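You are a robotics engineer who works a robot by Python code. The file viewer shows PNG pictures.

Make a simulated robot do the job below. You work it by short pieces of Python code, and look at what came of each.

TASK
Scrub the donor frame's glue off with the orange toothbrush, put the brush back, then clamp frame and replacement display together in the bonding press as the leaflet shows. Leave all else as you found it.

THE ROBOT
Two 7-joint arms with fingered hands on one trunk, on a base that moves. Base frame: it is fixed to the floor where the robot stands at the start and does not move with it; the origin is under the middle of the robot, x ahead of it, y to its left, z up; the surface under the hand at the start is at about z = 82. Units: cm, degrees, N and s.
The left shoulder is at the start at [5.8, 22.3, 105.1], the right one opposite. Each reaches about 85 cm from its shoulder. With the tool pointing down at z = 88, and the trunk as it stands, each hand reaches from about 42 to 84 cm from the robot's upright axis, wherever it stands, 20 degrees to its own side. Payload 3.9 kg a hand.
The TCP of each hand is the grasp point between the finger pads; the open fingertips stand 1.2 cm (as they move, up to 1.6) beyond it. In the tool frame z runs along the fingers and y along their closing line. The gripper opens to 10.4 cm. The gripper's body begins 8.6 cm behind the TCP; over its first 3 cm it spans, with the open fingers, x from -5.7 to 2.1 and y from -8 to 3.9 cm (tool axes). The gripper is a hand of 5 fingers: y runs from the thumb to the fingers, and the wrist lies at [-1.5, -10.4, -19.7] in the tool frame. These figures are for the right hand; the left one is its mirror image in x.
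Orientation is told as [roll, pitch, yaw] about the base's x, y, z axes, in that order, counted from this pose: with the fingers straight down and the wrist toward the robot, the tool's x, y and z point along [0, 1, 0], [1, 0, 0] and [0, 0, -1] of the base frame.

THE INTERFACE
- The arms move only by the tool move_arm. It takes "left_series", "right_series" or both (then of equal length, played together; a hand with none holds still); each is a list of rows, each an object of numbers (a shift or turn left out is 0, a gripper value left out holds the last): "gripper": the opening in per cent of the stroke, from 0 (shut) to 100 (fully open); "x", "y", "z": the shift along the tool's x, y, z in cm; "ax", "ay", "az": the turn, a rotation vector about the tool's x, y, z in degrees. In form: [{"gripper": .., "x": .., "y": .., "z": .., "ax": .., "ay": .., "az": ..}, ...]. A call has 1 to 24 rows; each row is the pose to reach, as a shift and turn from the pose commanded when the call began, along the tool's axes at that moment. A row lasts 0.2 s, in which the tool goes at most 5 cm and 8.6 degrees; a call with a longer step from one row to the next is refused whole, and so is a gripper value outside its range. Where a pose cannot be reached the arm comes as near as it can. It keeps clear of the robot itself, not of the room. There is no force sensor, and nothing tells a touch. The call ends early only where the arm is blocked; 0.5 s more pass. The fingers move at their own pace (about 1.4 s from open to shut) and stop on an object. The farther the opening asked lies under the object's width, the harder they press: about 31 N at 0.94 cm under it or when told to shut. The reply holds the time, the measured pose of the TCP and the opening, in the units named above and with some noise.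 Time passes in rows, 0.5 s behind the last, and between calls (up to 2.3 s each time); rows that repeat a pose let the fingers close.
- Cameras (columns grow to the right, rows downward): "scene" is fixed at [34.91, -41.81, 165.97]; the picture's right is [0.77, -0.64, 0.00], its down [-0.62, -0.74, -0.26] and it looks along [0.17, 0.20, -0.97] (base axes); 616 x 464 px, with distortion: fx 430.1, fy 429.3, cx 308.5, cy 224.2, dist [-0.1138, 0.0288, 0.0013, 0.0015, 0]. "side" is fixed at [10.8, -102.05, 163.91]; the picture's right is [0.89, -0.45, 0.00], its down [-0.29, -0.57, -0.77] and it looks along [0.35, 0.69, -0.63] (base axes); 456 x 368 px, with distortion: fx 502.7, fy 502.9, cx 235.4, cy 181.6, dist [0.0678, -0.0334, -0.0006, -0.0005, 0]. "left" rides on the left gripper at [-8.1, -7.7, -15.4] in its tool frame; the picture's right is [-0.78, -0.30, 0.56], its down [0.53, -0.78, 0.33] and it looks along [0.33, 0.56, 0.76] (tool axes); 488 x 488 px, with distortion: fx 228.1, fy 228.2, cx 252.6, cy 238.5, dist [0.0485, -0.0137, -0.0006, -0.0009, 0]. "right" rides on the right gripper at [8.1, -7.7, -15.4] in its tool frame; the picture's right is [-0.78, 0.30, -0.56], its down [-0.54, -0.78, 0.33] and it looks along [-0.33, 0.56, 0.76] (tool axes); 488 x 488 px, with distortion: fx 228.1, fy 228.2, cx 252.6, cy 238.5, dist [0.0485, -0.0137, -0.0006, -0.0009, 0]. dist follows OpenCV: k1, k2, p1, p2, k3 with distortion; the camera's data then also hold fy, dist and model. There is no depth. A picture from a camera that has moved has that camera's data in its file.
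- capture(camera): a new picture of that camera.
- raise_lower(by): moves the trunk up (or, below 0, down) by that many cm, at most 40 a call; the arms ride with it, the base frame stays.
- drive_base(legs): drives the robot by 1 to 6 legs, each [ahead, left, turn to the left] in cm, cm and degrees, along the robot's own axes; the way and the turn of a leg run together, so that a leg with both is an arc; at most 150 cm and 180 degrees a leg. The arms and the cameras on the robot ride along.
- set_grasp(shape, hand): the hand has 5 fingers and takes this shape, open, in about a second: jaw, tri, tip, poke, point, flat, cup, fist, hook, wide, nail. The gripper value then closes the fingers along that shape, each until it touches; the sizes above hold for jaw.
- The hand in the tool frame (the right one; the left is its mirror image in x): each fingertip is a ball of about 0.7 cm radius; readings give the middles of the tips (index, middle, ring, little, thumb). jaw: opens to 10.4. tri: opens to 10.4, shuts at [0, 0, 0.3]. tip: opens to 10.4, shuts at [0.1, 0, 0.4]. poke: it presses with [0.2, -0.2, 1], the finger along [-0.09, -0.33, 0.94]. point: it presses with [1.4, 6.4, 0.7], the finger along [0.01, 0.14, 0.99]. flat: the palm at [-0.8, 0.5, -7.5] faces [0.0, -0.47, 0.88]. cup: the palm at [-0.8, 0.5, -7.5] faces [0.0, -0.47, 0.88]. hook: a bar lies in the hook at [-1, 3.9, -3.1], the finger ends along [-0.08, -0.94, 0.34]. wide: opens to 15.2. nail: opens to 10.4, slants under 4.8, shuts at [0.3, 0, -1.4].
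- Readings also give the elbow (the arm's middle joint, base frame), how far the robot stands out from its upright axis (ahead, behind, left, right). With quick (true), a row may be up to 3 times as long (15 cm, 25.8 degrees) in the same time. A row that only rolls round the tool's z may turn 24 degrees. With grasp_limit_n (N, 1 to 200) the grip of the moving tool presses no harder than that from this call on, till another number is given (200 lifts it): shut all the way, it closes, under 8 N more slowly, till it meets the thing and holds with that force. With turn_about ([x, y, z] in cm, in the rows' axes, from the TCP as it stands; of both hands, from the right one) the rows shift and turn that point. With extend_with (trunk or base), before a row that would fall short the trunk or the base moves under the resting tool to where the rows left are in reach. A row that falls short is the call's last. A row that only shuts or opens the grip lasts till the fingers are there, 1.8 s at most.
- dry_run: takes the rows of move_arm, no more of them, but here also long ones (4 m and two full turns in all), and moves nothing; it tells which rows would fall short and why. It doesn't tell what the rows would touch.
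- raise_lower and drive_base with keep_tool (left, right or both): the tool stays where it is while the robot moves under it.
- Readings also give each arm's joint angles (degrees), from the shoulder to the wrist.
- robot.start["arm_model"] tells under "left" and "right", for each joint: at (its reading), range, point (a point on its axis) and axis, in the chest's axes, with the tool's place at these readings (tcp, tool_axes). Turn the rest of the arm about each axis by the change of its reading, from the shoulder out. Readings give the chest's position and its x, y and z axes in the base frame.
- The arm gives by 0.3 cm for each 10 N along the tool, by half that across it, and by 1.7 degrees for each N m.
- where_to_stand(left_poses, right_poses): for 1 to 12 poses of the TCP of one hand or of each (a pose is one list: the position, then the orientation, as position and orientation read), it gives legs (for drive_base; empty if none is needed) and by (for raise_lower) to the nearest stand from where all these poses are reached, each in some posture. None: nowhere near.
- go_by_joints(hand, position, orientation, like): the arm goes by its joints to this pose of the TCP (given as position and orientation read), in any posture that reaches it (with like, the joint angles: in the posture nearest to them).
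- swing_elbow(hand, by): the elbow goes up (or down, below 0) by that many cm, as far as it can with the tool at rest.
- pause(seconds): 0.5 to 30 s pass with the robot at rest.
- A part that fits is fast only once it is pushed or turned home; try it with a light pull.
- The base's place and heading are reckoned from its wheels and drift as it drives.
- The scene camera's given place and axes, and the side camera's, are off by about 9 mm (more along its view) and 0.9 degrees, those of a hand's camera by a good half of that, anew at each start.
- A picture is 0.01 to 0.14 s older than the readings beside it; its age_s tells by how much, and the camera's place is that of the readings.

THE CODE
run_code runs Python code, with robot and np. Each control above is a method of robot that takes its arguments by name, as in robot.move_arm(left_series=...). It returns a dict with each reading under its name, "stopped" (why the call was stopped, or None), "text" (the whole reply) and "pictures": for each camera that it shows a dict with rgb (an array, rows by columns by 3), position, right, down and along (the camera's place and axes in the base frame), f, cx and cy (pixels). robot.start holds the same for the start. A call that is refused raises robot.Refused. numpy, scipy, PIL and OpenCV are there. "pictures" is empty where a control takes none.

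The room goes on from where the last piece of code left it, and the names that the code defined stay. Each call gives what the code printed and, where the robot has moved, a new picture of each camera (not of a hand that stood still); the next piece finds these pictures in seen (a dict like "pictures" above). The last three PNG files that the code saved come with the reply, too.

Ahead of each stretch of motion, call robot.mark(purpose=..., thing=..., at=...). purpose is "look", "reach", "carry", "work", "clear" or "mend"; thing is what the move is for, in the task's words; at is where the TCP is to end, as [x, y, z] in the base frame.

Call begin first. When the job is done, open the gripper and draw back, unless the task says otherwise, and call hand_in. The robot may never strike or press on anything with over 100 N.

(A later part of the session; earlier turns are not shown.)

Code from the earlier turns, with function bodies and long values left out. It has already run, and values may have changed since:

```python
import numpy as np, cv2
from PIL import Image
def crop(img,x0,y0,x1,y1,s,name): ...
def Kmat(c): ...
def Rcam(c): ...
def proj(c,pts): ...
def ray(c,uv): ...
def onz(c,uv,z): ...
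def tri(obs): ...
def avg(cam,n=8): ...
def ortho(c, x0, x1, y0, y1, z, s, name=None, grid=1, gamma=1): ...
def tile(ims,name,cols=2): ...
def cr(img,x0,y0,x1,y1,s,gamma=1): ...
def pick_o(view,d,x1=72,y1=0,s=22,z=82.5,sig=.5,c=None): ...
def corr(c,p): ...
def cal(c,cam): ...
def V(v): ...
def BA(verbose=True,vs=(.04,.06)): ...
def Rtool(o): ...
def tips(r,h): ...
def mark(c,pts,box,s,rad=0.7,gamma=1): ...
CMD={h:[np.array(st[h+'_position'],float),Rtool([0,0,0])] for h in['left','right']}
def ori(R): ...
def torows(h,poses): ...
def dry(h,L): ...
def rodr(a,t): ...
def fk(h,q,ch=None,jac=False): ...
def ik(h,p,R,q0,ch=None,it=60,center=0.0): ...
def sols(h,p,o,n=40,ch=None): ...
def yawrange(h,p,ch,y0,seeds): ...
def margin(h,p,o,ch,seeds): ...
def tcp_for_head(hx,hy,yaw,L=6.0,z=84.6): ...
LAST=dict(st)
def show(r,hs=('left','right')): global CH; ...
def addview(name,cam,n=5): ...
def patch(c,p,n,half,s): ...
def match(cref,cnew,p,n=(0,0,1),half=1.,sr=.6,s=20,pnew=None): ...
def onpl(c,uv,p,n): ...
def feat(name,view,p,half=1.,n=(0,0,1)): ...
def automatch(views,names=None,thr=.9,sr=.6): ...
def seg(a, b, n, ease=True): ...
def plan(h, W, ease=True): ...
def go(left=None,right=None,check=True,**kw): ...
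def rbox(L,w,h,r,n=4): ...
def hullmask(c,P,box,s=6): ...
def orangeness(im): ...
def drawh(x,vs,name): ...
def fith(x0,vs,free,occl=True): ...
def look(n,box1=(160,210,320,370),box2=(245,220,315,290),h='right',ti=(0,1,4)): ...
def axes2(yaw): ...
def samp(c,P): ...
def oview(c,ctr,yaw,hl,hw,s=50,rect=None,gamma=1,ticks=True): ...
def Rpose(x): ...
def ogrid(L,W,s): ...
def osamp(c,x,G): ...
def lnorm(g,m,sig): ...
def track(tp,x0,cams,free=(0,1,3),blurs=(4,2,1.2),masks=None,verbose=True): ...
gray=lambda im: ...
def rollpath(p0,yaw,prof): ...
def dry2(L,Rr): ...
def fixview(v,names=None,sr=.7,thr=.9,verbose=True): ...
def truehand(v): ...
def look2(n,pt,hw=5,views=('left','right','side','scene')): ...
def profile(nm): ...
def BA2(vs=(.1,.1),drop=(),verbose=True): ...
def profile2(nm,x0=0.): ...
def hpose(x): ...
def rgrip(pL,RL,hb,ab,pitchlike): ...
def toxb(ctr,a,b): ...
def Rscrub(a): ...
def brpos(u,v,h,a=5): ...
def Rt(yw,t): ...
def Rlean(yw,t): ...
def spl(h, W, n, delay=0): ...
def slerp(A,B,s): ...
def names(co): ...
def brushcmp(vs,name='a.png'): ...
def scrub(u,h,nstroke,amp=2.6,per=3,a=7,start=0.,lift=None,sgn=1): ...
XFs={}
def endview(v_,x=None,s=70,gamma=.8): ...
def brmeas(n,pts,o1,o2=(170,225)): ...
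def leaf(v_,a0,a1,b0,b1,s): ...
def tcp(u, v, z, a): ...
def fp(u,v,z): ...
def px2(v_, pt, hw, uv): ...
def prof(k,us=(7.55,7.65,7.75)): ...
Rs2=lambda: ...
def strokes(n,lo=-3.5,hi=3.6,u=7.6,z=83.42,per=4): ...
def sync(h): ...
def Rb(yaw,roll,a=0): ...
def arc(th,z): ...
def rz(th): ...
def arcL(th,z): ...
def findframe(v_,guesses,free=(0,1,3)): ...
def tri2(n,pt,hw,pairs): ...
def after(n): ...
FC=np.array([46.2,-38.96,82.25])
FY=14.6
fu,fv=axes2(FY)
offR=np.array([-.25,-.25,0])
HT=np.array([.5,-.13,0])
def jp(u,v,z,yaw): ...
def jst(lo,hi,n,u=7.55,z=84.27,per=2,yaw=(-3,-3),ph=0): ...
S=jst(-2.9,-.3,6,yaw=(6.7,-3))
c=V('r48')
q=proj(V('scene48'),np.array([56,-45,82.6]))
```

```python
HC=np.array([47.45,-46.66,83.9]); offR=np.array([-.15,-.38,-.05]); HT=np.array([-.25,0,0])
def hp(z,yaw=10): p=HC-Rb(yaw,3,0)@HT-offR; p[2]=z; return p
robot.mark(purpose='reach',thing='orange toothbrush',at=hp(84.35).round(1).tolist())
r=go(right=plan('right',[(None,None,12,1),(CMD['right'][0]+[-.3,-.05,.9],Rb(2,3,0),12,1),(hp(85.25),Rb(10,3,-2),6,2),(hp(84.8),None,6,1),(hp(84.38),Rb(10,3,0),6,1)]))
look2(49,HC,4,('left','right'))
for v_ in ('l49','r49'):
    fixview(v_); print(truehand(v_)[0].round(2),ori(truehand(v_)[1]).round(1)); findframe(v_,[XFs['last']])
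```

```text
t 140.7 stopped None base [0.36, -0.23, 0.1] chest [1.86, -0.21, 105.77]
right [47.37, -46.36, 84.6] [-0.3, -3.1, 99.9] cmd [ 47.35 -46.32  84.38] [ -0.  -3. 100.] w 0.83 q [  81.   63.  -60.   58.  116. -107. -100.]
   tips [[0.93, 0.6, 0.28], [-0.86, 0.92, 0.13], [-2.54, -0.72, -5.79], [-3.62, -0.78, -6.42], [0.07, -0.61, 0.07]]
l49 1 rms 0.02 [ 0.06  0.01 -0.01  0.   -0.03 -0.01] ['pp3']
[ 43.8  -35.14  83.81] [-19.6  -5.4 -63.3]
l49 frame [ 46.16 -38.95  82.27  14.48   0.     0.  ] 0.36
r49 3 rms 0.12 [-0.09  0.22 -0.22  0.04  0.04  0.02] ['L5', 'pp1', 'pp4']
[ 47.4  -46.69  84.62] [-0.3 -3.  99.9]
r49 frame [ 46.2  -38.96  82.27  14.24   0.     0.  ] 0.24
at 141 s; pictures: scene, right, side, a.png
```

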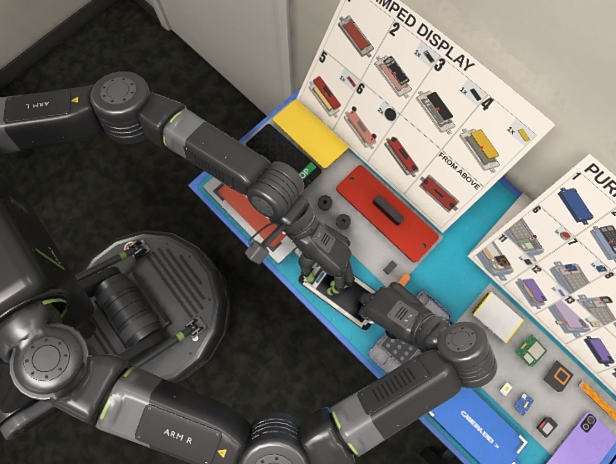

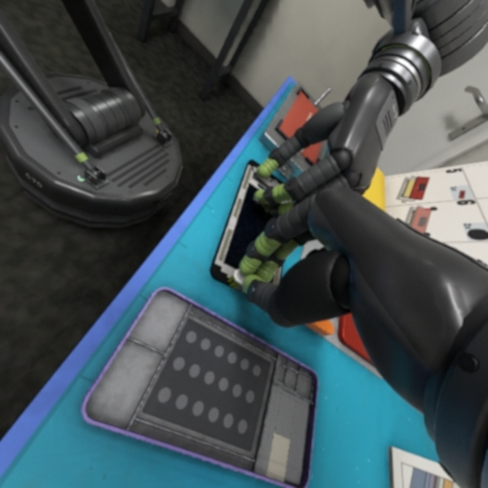

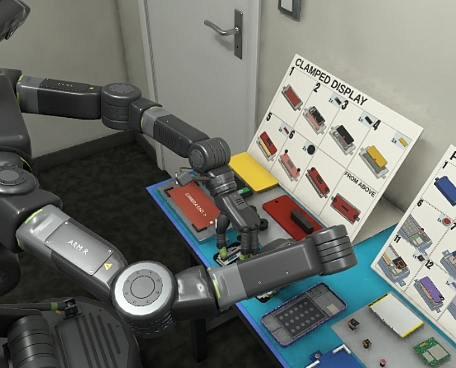

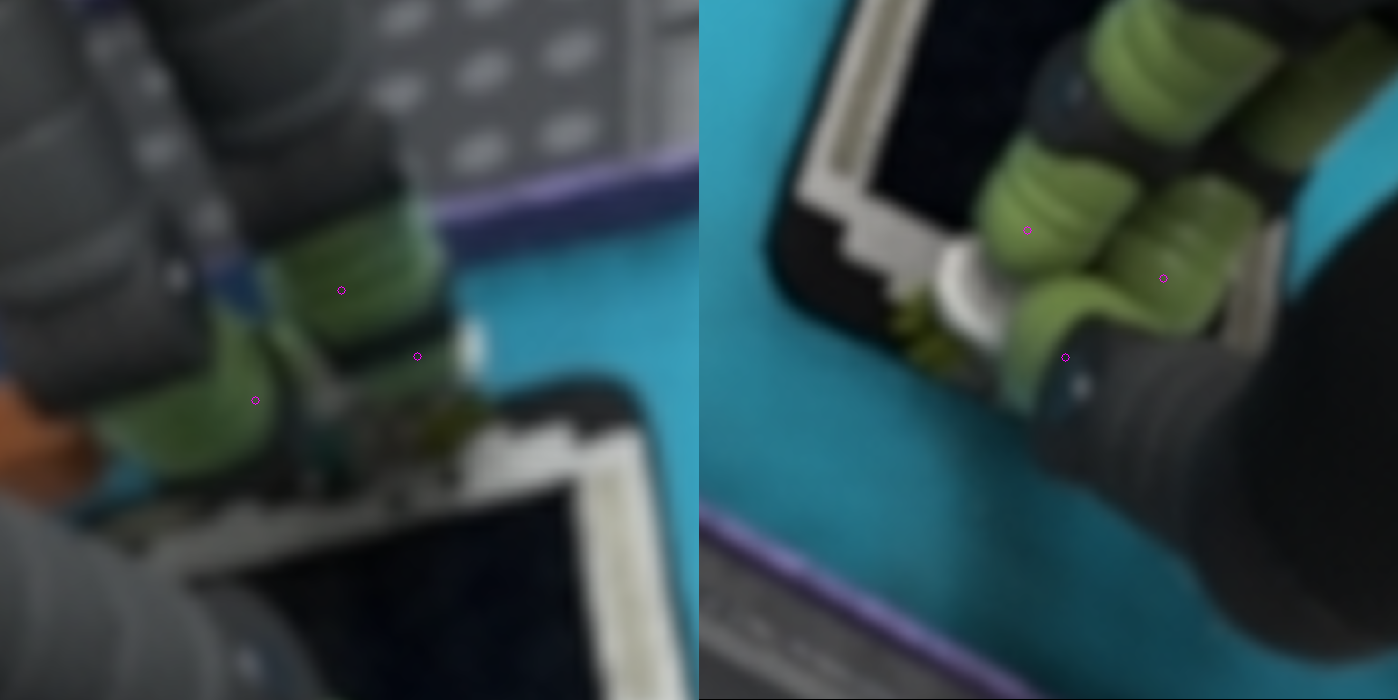

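```python
r=go(right=plan('right',[(hp(84.95),None,6,1),(None,None,9,1),(hp(84.6),None,9,1),(hp(84.3),None,9,1)]))
look2(50,HC,4,('left','right'))
for v_ in ('l50','r50'):
    fixview(v_); print(truehand(v_)[0].round(2),ori(truehand(v_)[1]).round(1)); findframe(v_,[XFs['last']])
```

```text
t 142.0 stopped None base [0.37, -0.24, 0.1] chest [1.89, -0.28, 105.76]
right [47.29, -46.57, 84.48] [0.0, -3.0, 99.9] cmd [ 47.35 -46.32  84.3 ] [ -0.  -3. 100.] w 1.04 q [  81.   63.  -60.   58.  115. -107. -100.]
   tips [[0.91, 1.17, 0.45], [-0.93, 1.1, 0.41], [-2.46, -0.71, -5.53], [-3.67, -0.73, -6.24], [0.03, -1.53, 0.4]]
l50 1 rms 0.02 [ 0.05  0.01 -0.    0.   -0.02 -0.01] ['pp3']
[ 43.81 -35.2   83.79] [-19.6  -5.4 -63.3]
l50 frame [ 46.17 -38.94  82.27  14.48   0.     0.  ] 0.37
r50 5 rms 0.14 [-0.26  0.03 -0.15 -0.04 -0.07 -0.07] ['Lp3', 'L5', 'pp1', 'pp4', 'pp2']
[ 47.09 -46.77  84.44] [ 0.  -3.1 99.8]
r50 frame [ 46.21 -39.    82.27  14.25   0.     0.  ] 0.26
at 142 s; pictures: scene, side, a.png
```

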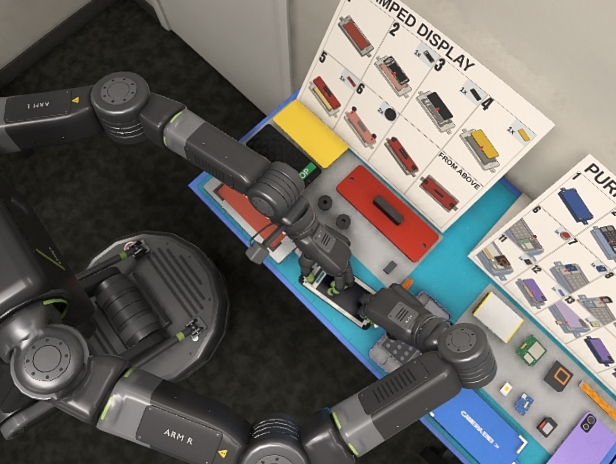

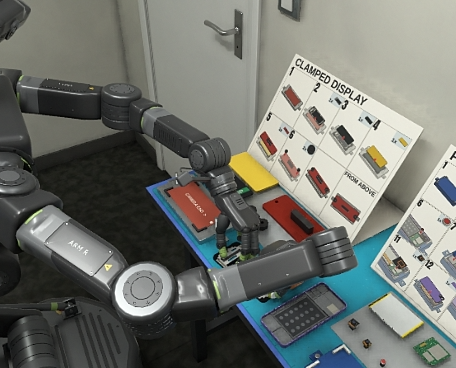

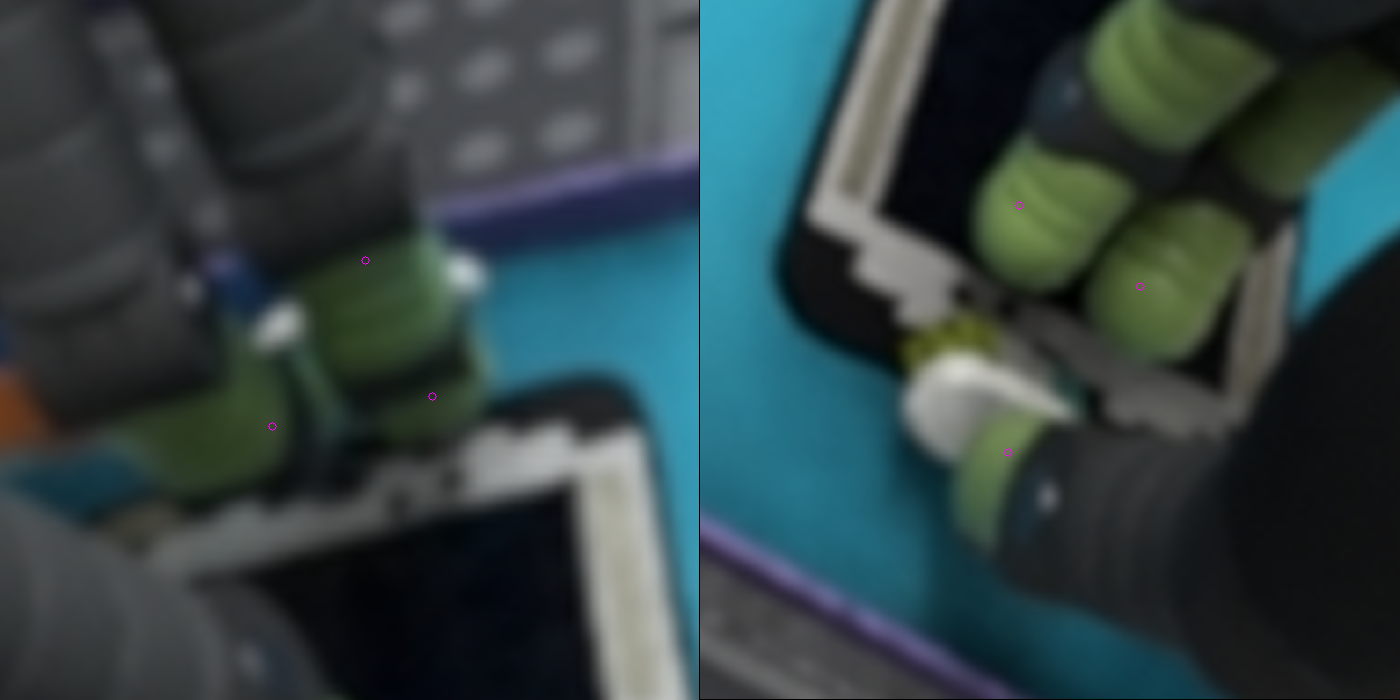

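```python
o_=tri2(50,HC,4,{'tip':((482,272),(212,388)),'br':((485,385),(240,330))})
addview('scene50','scene',6); addview('side50','side',6); q=proj(V('scene50'),np.array([56,-45,82.6])); 
tile([cr(V('r50')['rgb'],215,255,285,325,10),cr(V('l50')['rgb'],220,155,290,225,10),cr(V('scene50')['rgb'],q[0]-45,q[1]-25,q[0]+45,q[1]+55,7.7),cr(V('r50')['rgb'],280,280,370,360,7.7)],'a.png')
print(truehand('r50')[0]+np.array(LAST['right_fingertips'])[[0,1,4]]@truehand('r50')[1].T)
```

```text
tip [ 46.16 -48.15  83.52] tool [ 1.16 -1.25  0.86] frame [ 8.86 -2.3   1.27] [0.1 0. ]
br [ 46.23 -47.    82.86] tool [ 0.89 -0.16  1.58] frame [ 7.76 -1.95  0.61] [-0.8 -0.1]
[[ 45.99279758 -45.75184999  84.05786456]
 [ 47.81802141 -45.50822556  84.093991  ]
 [ 47.32129207 -48.2604078   83.96226067]]
at 142 s; pictures: a.png
```

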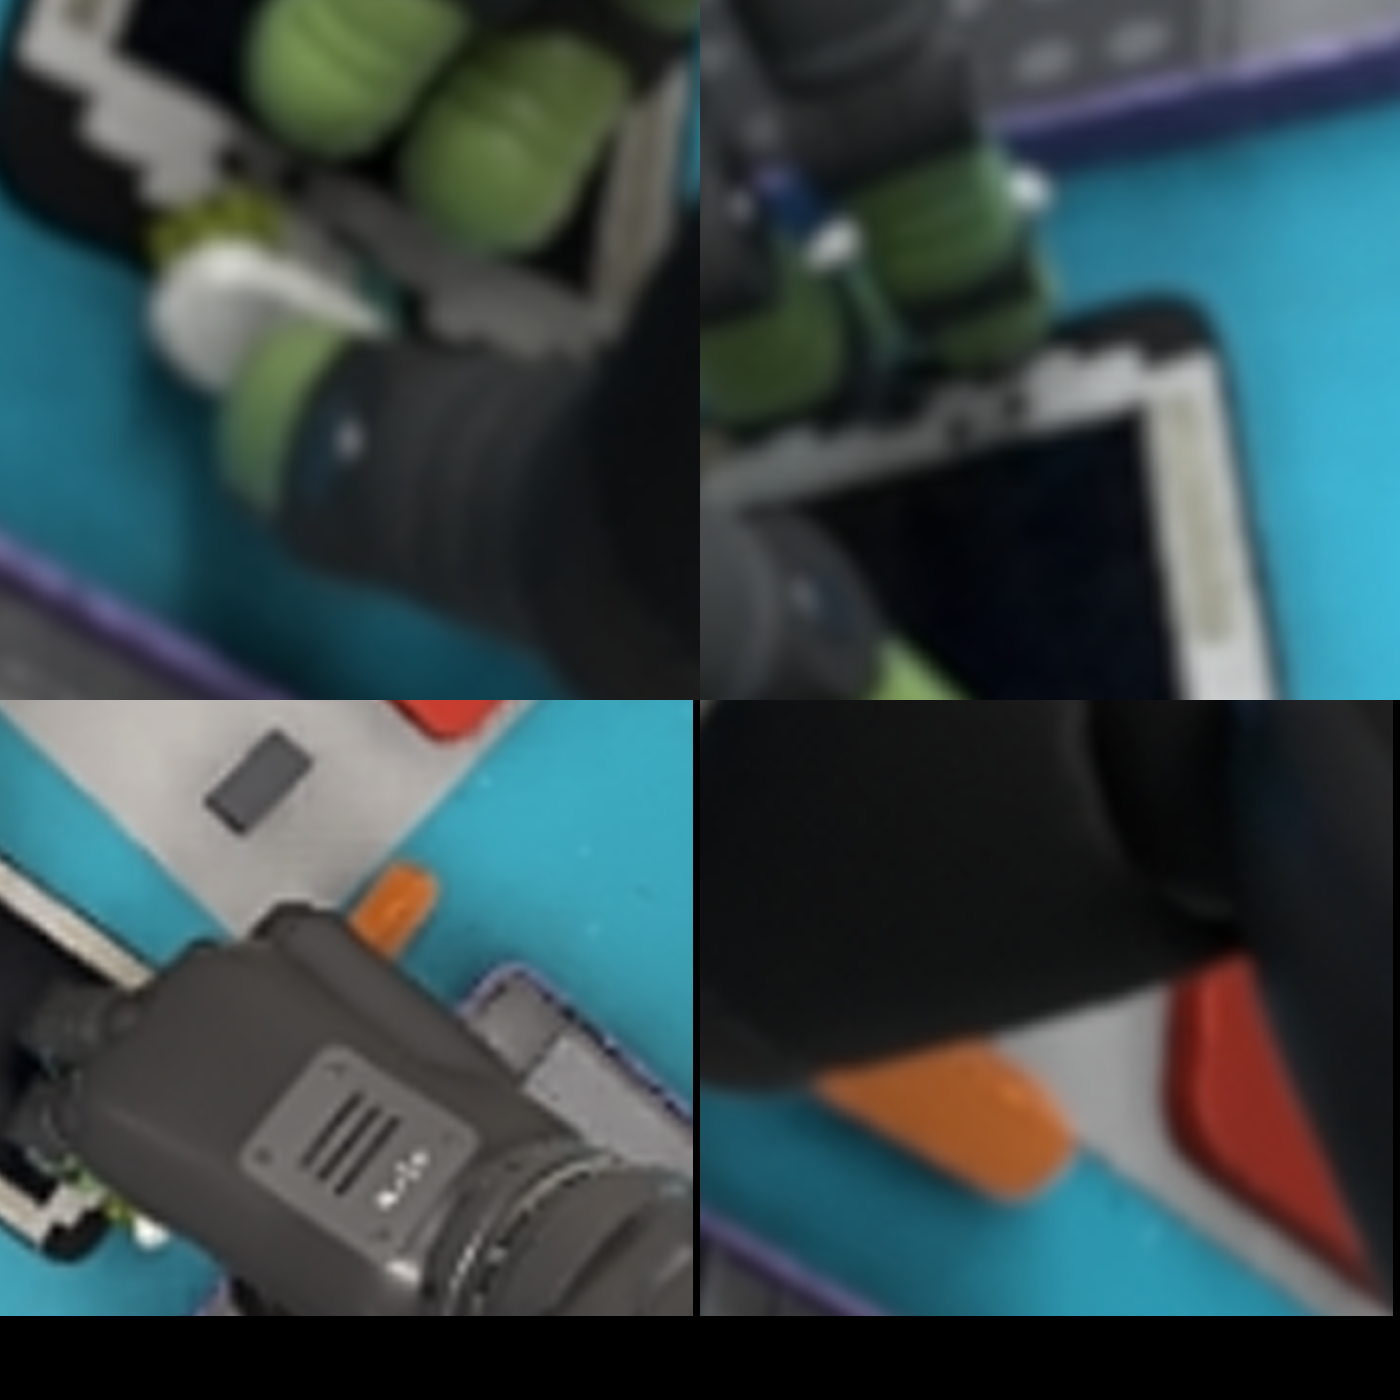

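```python
yt=Rb(10,0,0)[:,1]; p0=CMD['right'][0]
robot.mark(purpose='mend',thing='orange toothbrush',at=(p0+1.2*yt+[0,0,.4]).round(1).tolist())
r=go(right=plan('right',[(p0+.35*yt+[0,0,.16],None,None,1),(p0+.7*yt+[0,0,.28],None,None,1)],ease=False))
look2(51,HC,4,('left','right'))
for v_ in ('l51','r51'):
    fixview(v_); print(truehand(v_)[0].round(2),ori(truehand(v_)[1]).round(1)); findframe(v_,[XFs['last']])
```

```text
t 143.0 stopped None base [0.37, -0.23, 0.1] chest [1.85, -0.24, 105.77]
right [47.25, -45.75, 84.75] [-0.1, -2.9, 99.8] cmd [ 47.23 -45.63  84.58] [ -0.  -3. 100.] w 0.83 q [  80.   64.  -60.   60.  116. -106.  -98.]
   tips [[0.91, 1.17, 0.45], [-0.93, 1.1, 0.41], [-2.46, -0.71, -5.53], [-3.67, -0.73, -6.24], [0.14, -1.02, 0.33]]
l51 1 rms 0.02 [ 0.06  0.01 -0.01  0.   -0.03 -0.01] ['pp3']
[ 43.81 -35.15  83.81] [-19.5  -5.4 -63.3]
l51 frame [ 46.16 -38.94  82.27  14.51   0.     0.  ] 0.36
r51 3 rms 0.15 [-0.29  0.02 -0.13  0.03  0.01 -0.07] ['L5', 'pp1', 'pp4']
[ 47.03 -45.97  84.66] [-0.1 -2.9 99.7]
r51 frame [ 46.2  -38.97  82.27  14.26   0.     0.  ] 0.24
at 143 s; pictures: scene, right, side, a.png
```

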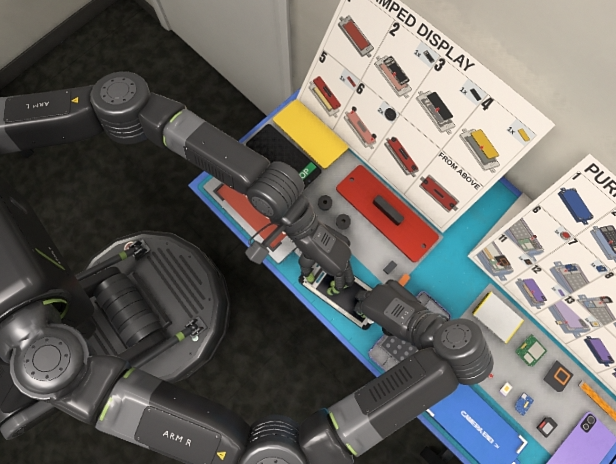

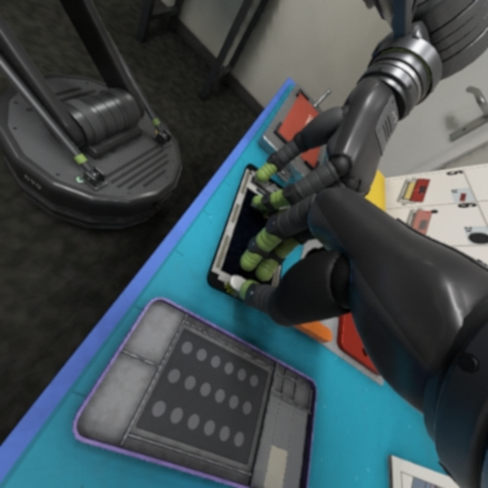

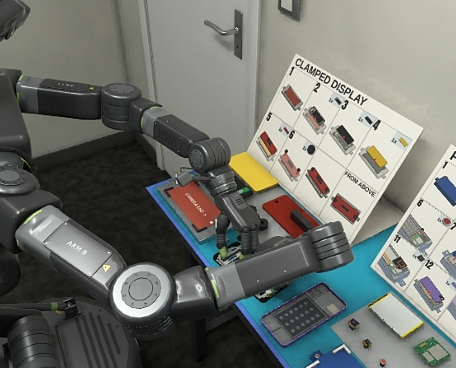

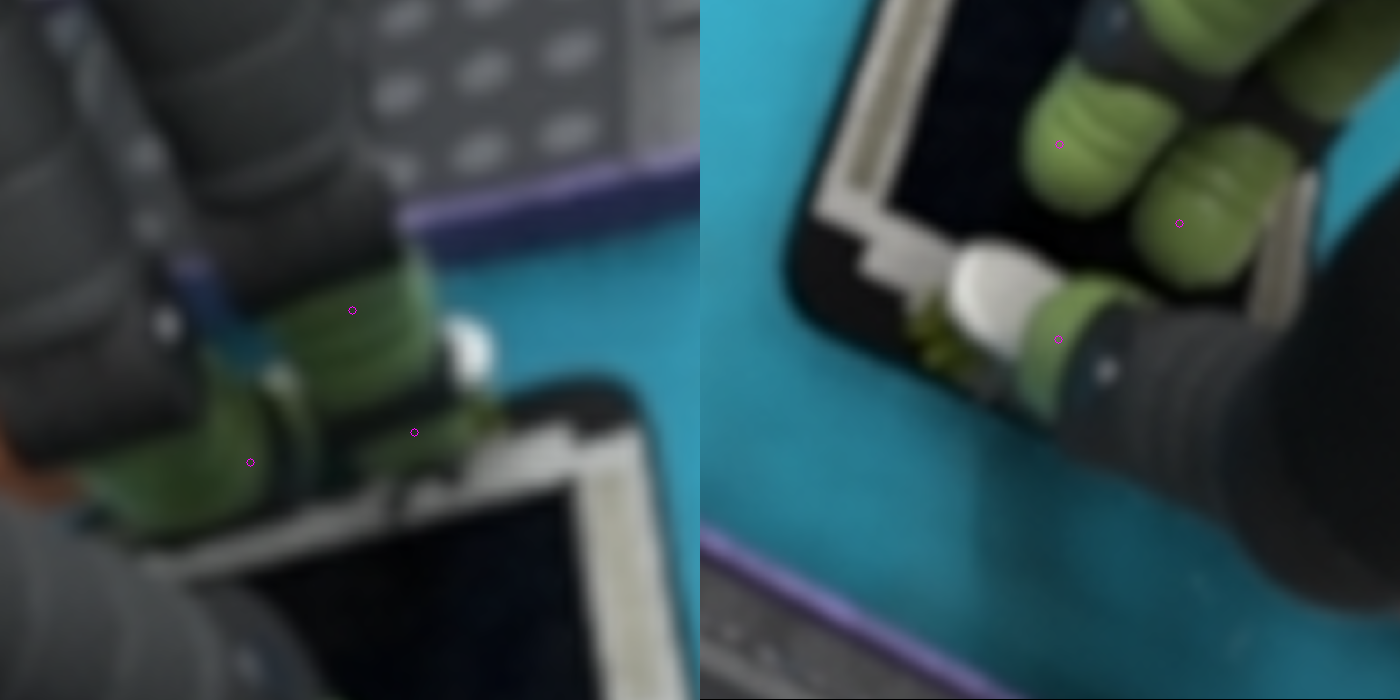

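```python
p0=CMD['right'][0]
r=go(right=plan('right',[(p0+.12*yt+[0,0,.45],None,None,1),(p0+.1*yt+[0,0,.9],None,None,1),(hp(85.45),None,None,2)],ease=False))
look2(52,HC,4,('left','right'))
for v_ in ('l52','r52'):
    fixview(v_); print(truehand(v_)[0].round(2),ori(truehand(v_)[1]).round(1)); findframe(v_,[XFs['last']])
addview('scene52','scene',6); q=proj(V('scene52'),np.array([56,-45,82.6])); Image.fromarray(cr(V('scene52')['rgb'],q[0]-45,q[1]-25,q[0]+45,q[1]+55,8)).save('b.png')
```

```text
t 144.3 stopped None base [0.37, -0.23, 0.1] chest [1.92, -0.26, 105.76]
right [47.48, -46.16, 85.42] [0.1, -3.1, 100.0] cmd [ 47.35 -46.32  85.45] [ -0.  -3. 100.] w 1.09 q [  81.   63.  -59.   58.  115. -108.  -99.]
   tips [[0.91, 1.17, 0.45], [-0.93, 1.1, 0.41], [-2.46, -0.71, -5.53], [-3.67, -0.73, -6.24], [0.0, -1.26, 0.34]]
l52 1 rms 0.02 [ 0.05  0.   -0.01  0.   -0.02 -0.01] ['pp3']
[ 43.82 -35.16  83.79] [-19.5  -5.4 -63.2]
l52 frame [ 46.17 -38.95  82.27  14.5    0.     0.  ] 0.37
r52 5 rms 0.12 [-0.27  0.1  -0.18  0.02 -0.05 -0.11] ['L5', 'pp1', 'pp4', 'L6', 'pp2']
[ 47.32 -46.45  85.36] [ 0.1 -3.2 99.9]
r52 frame [ 46.2  -38.98  82.27  14.27   0.     0.  ] 0.25
at 144 s; pictures: scene, right, side, a.png, b.png
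```

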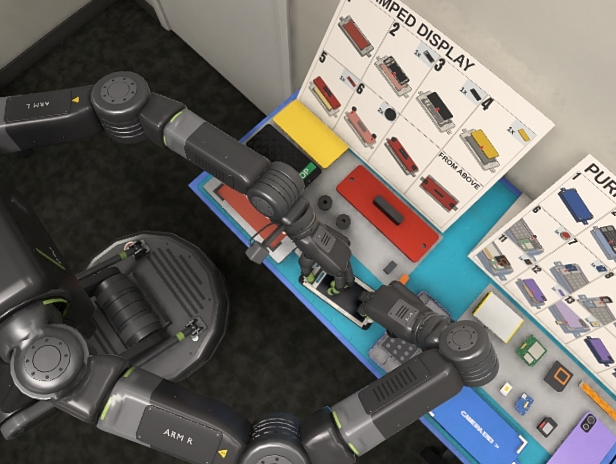

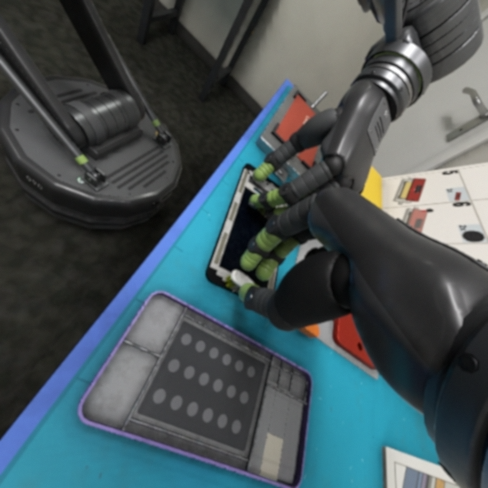

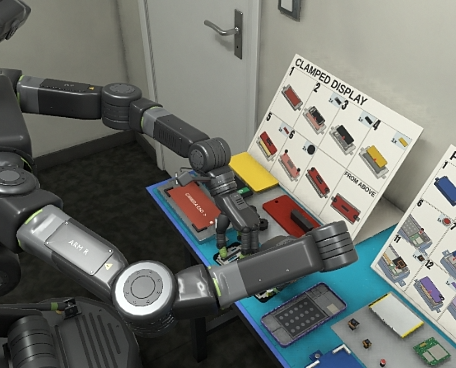

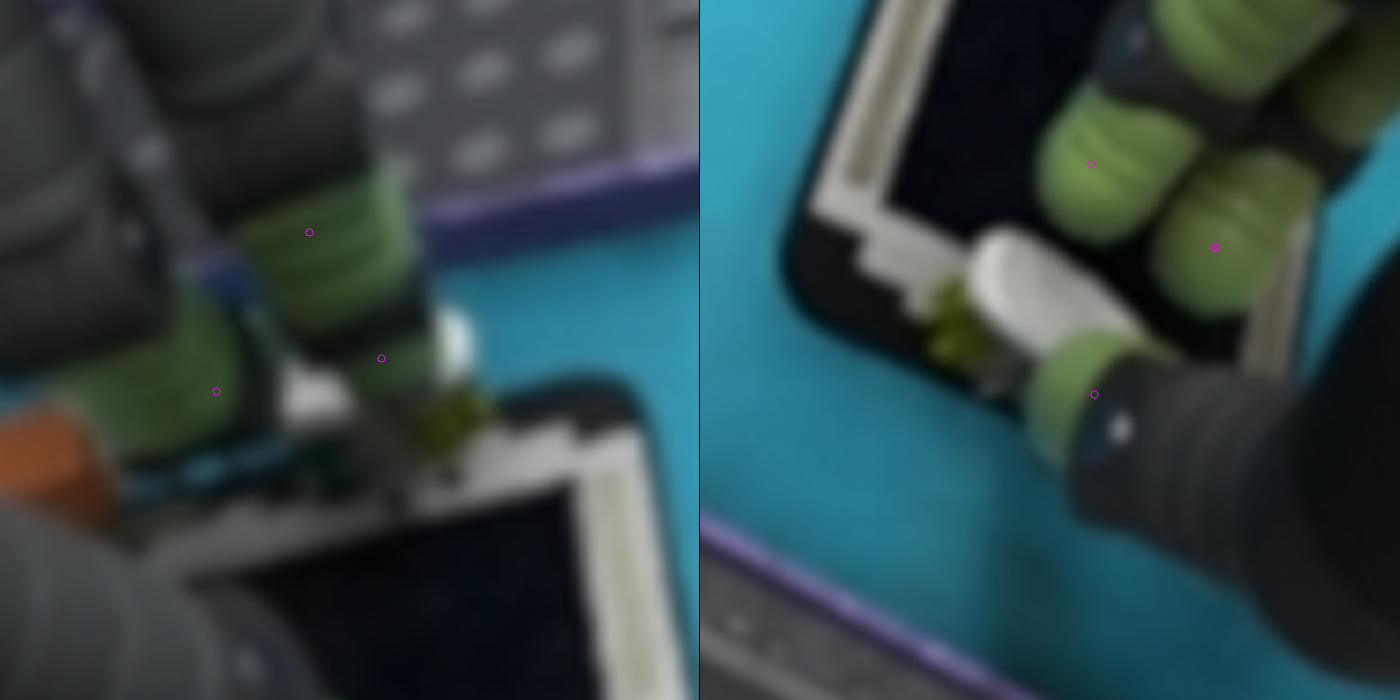

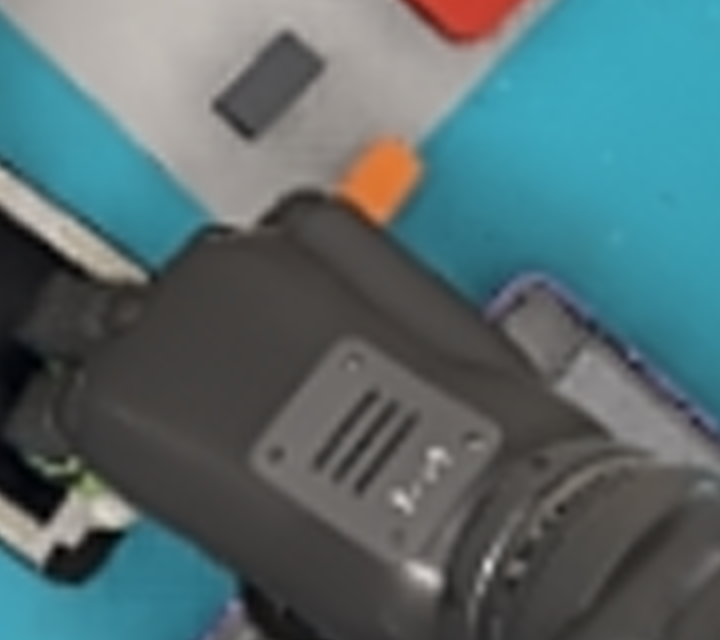

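```python
o_=tri2(52,HC,4,{'tip':((472,338),(280,252))})
c=V('r52'); pR,RR=truehand('r52')
for z0 in (83.8,83.95,84.1):
    d=ray(c,px2('r52',HC,4,(280,252))); p=c['position']+d*(z0-c['position'][2])/d[2]; print(p.round(2),((p-pR)@RR).round(2))
print(onz(V('scene52'),np.array((398,150))/8+q-[45,25],82.9))
```

```text
tip [ 45.92 -46.6   83.91] tool [1.4  0.01 1.46] frame [ 7.31 -2.15  1.66] [-0.2 -0. ]
[ 45.98 -46.52  83.8 ] [1.33 0.07 1.57]
[ 45.93 -46.61  83.95] [ 1.39 -0.    1.42]
[ 45.89 -46.7   84.1 ] [ 1.45 -0.08  1.26]
[ 57.45790829 -44.68208696  82.9       ]
at 144 s; pictures: none, as the robot has not moved
```

```python
p0=CMD['right'][0]+[-.2,0,0]
robot.mark(purpose='work',thing="donor frame's glue",at=[47.1,-46.3,84.2])
r=go(right=plan('right',[([p0[0],p0[1],84.9],Rb(10,3,-2),None,1),([p0[0],p0[1],84.5],None,None,1),([p0[0],p0[1],84.2],Rb(10,3,0),None,1)],ease=False))
look2(53,HC,4,('left','right'))
for v_ in ('l53','r53'):
    fixview(v_); print(truehand(v_)[0].round(2),ori(truehand(v_)[1]).round(1)); findframe(v_,[XFs['last']])
```

```text
t 146.2 stopped None base [0.37, -0.23, 0.1] chest [1.96, -0.21, 105.6]
right [47.08, -46.34, 84.15] [0.0, -3.2, 99.9] cmd [ 47.15 -46.32  84.2 ] [ -0.  -3. 100.] w 0.68 q [  82.   64.  -63.   59.  117. -106. -100.]
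   tips [[0.83, 1.25, 0.54], [-0.78, 1.3, 0.37], [-2.46, -0.71, -5.53], [-3.67, -0.73, -6.24], [0.04, -1.35, 0.45]]
l53 1 rms 0.02 [ 0.05  0.01 -0.01  0.   -0.02 -0.01] ['pp3']
[ 43.8  -35.17  83.8 ] [-19.6  -5.3 -63.3]
l53 frame [ 46.16 -38.94  82.27  14.49   0.     0.  ] 0.34
r53 4 rms 0.13 [-0.31  0.12 -0.14  0.04  0.05 -0.02] ['Lp3', 'L5', 'pp1', 'pp4']
[ 46.9  -46.65  84.01] [ 0.  -3.2 99.9]
r53 frame [ 46.2  -38.96  82.27  14.2    0.     0.  ] 0.24
at 146 s; pictures: scene, right, side, a.png
```

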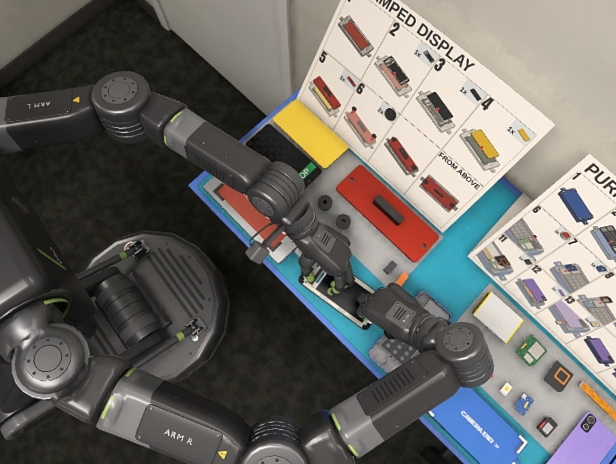

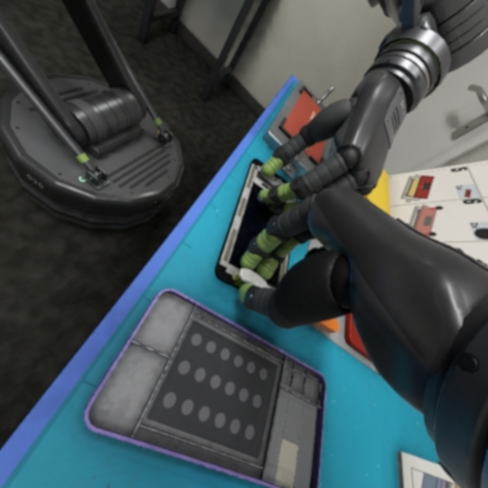

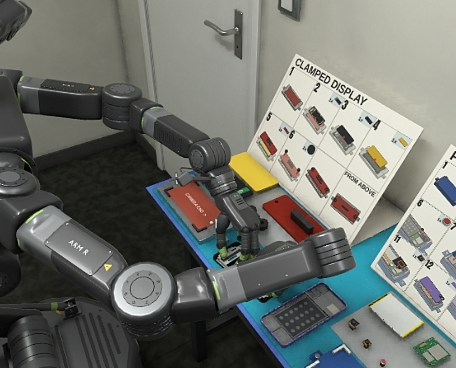

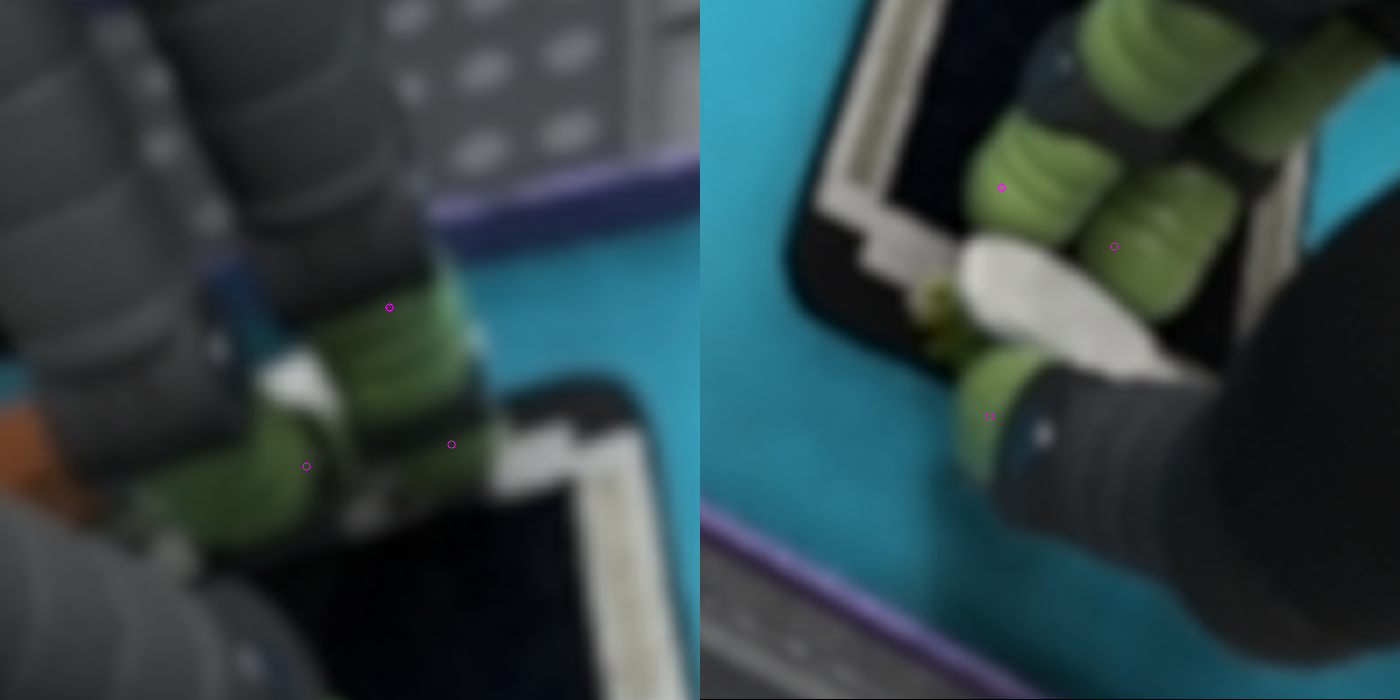

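```python
FC=np.array([46.18,-38.95,82.25]); FY=14.4; fu,fv=axes2(FY); offR=np.array([-.2,-.3,0]); HT=np.array([-.25,0,0])
S=[(CMD['right'][0],CMD['right'][1],6.),jp(7.5,.3,84.22,8),jp(7.55,1.9,84.22,6),jp(7.55,3.05,84.22,4)]+jst(1.15,3.05,5,z=84.22,yaw=(4,4))
robot.mark(purpose='work',thing="donor frame's glue",at=S[-1][0].round(1).tolist())
r=go(right=S,grasp_limit_n=12)
after(54)
```

```text
t 152.0 stopped None base [0.37, -0.23, 0.1] chest [1.86, -0.32, 105.63]
right [51.07, -45.15, 84.23] [0.1, -3.2, 94.1] cmd [ 50.96 -45.22  84.22] [ 0. -3. 94.] w 0.79 q [  84.   58.  -62.   52.  114. -104.  -96.]
   tips [[0.81, 1.09, 0.38], [-0.95, 1.09, 0.29], [-2.46, -0.45, -6.57], [-3.74, -0.53, -7.0], [0.02, -1.08, 0.34]]
l54 2 rms 0.07 [ 0.04  0.02  0.03  0.02 -0.03 -0.01] ['pp1', 'pp3']
[ 43.86 -35.16  83.77] [-19.6  -5.3 -63.3]
l54 frame [ 46.28 -38.89  82.27  15.46   0.     0.  ] 0.39
r54 5 rms 0.07 [-0.19  0.09 -0.15  0.05  0.   -0.1 ] ['L6', 'Lp3', 'L5', 'pp1', 'pp4']
[ 50.94 -45.38  84.19] [ 0.1 -3.2 94. ]
r54 frame [ 46.27 -38.89  82.27  15.29   0.     0.  ] 0.34
at 152 s; pictures: scene, right, side, a.png, c.png, b.png
```

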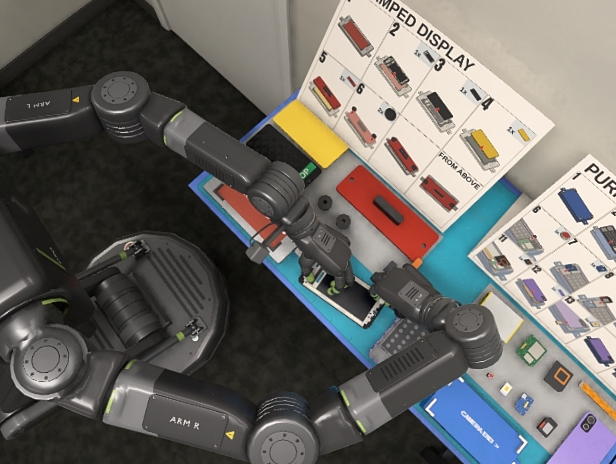

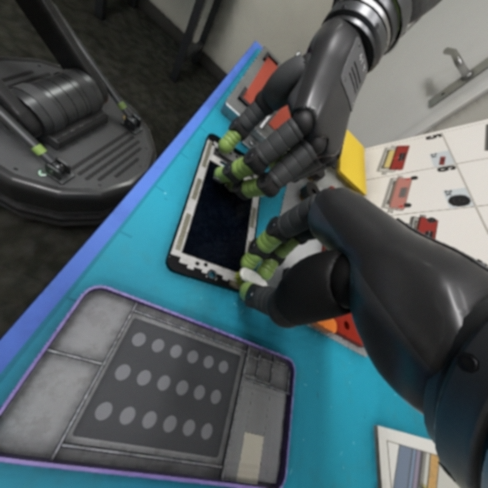

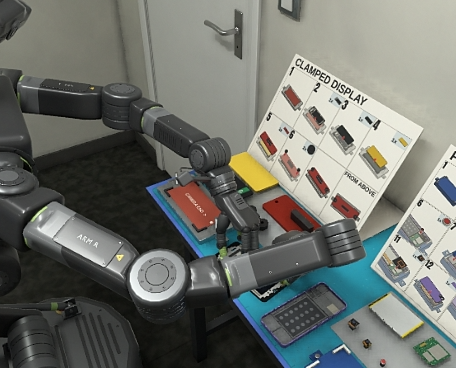

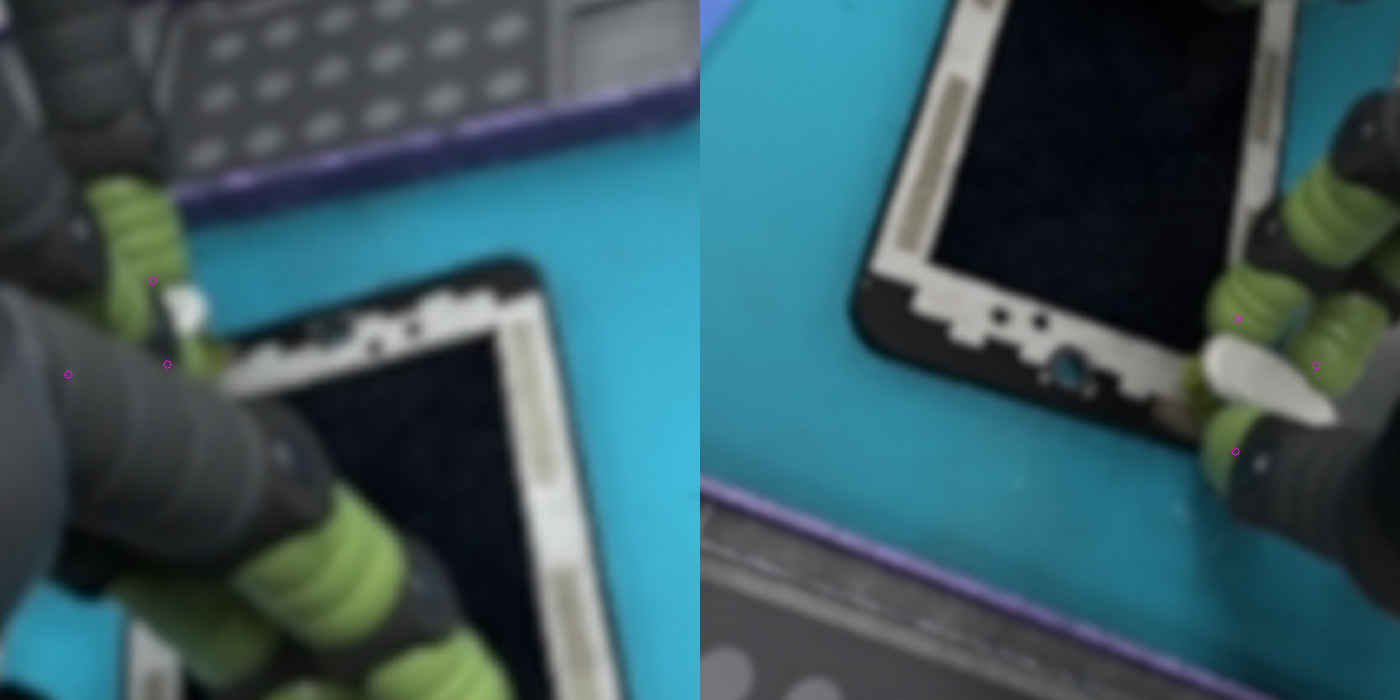

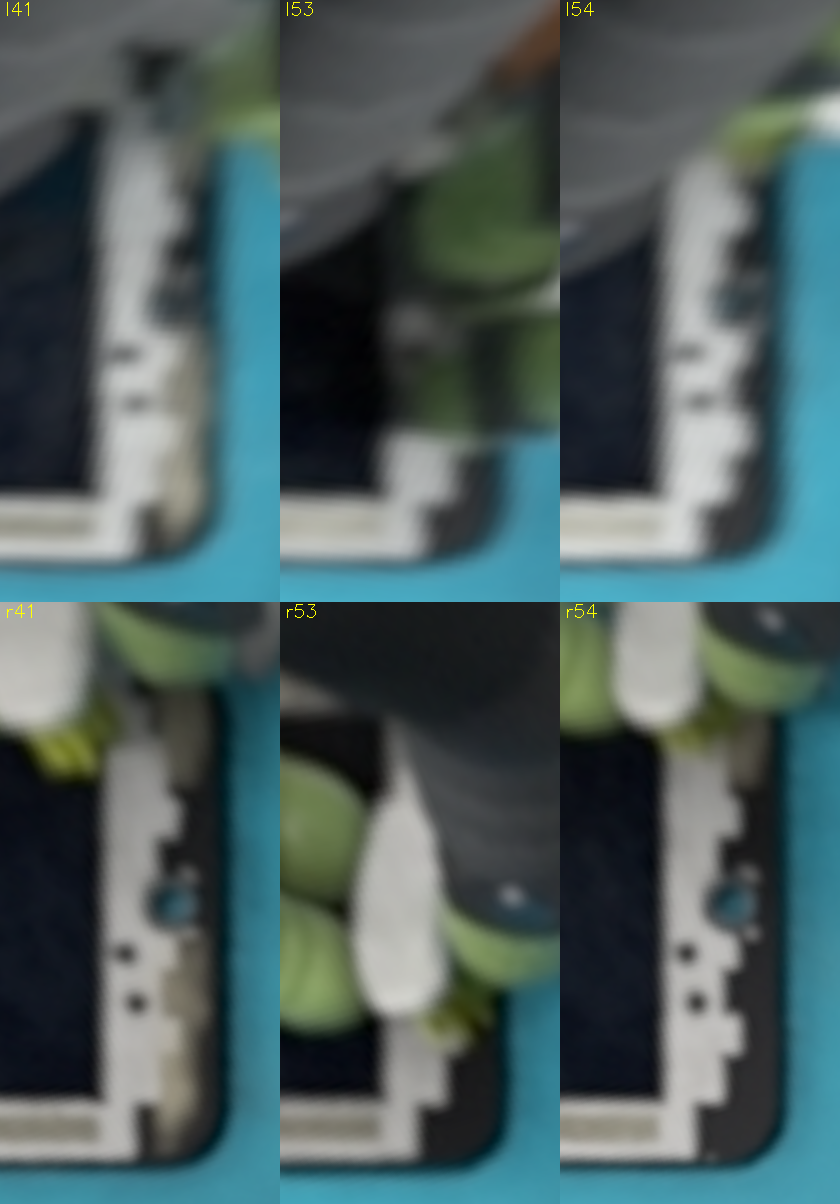

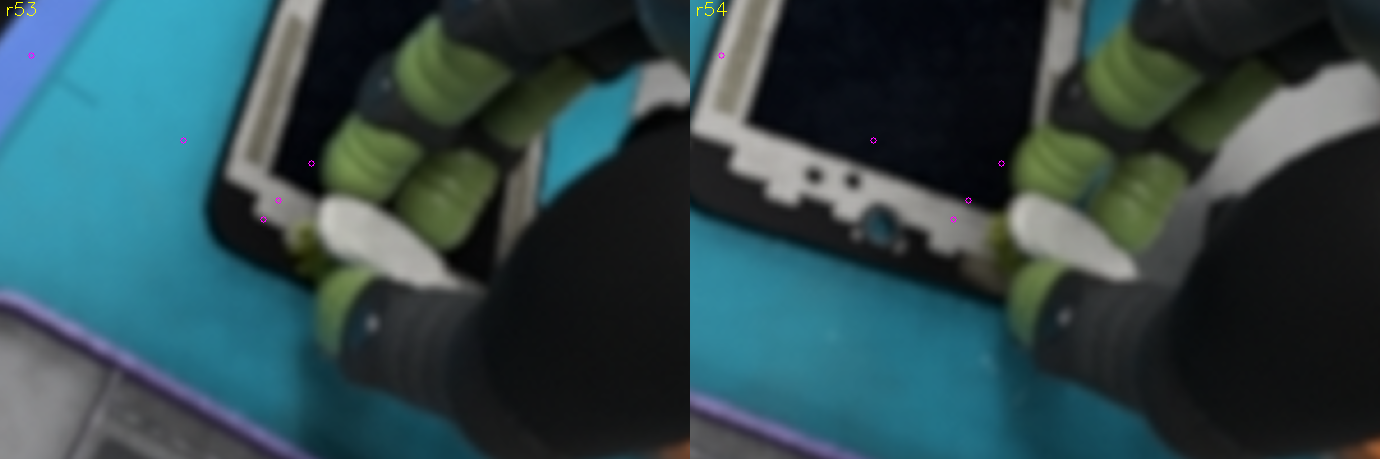

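```python
FC=np.array([46.27,-38.89,82.25]); FY=15.3; fu,fv=axes2(FY); offR=np.array([-.05,-.17,0]); HT=np.array([-.3,.2,0])
S=[jp(7.5,2.3,84.1,4)]+jst(1.3,3.0,6,u=7.62,z=83.95,yaw=(4,4))[1:]
print(CMD['right'][0],S[-1][0])
robot.mark(purpose='work',thing="donor frame's glue",at=S[-1][0].round(1).tolist())
r=go(right=S,grasp_limit_n=12)
after(55)
```

```text
[ 50.96239628 -45.22173783  84.22      ] [ 50.93904786 -45.49847471  83.95      ]
t 157.3 stopped None base [0.36, -0.24, 0.1] chest [1.71, -0.3, 105.64]
right [51.05, -45.46, 83.93] [0.1, -3.1, 94.0] cmd [ 50.94 -45.5   83.95] [ 0. -3. 94.] w 0.77 q [  83.   58.  -61.   51.  114. -104.  -97.]
   tips [[0.81, 1.09, 0.38], [-0.81, 1.05, 0.32], [-2.58, -0.5, -6.46], [-3.6, -0.54, -7.05], [0.02, -1.08, 0.34]]
l55 2 rms 0.10 [ 0.05  0.01  0.03  0.02 -0.04 -0.  ] ['pp1', 'pp3']
[ 43.83 -35.17  83.82] [-19.5  -5.3 -63.3]
l55 frame [ 46.4  -38.83  82.27  16.56   0.     0.  ] 0.38
r55 7 rms 0.16 [-0.25  0.14 -0.27 -0.    0.04  0.  ] ['L6', 'Lp3', 'L5', 'pp1', 'n2b', 'pp4', 'pp2']
[ 50.85 -45.8   83.92] [ 0.1 -3.1 94. ]
r55 frame [ 46.4  -38.84  82.27  16.47   0.     0.  ] 0.33
at 157 s; pictures: scene, right, side, a.png, c.png, b.png
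```

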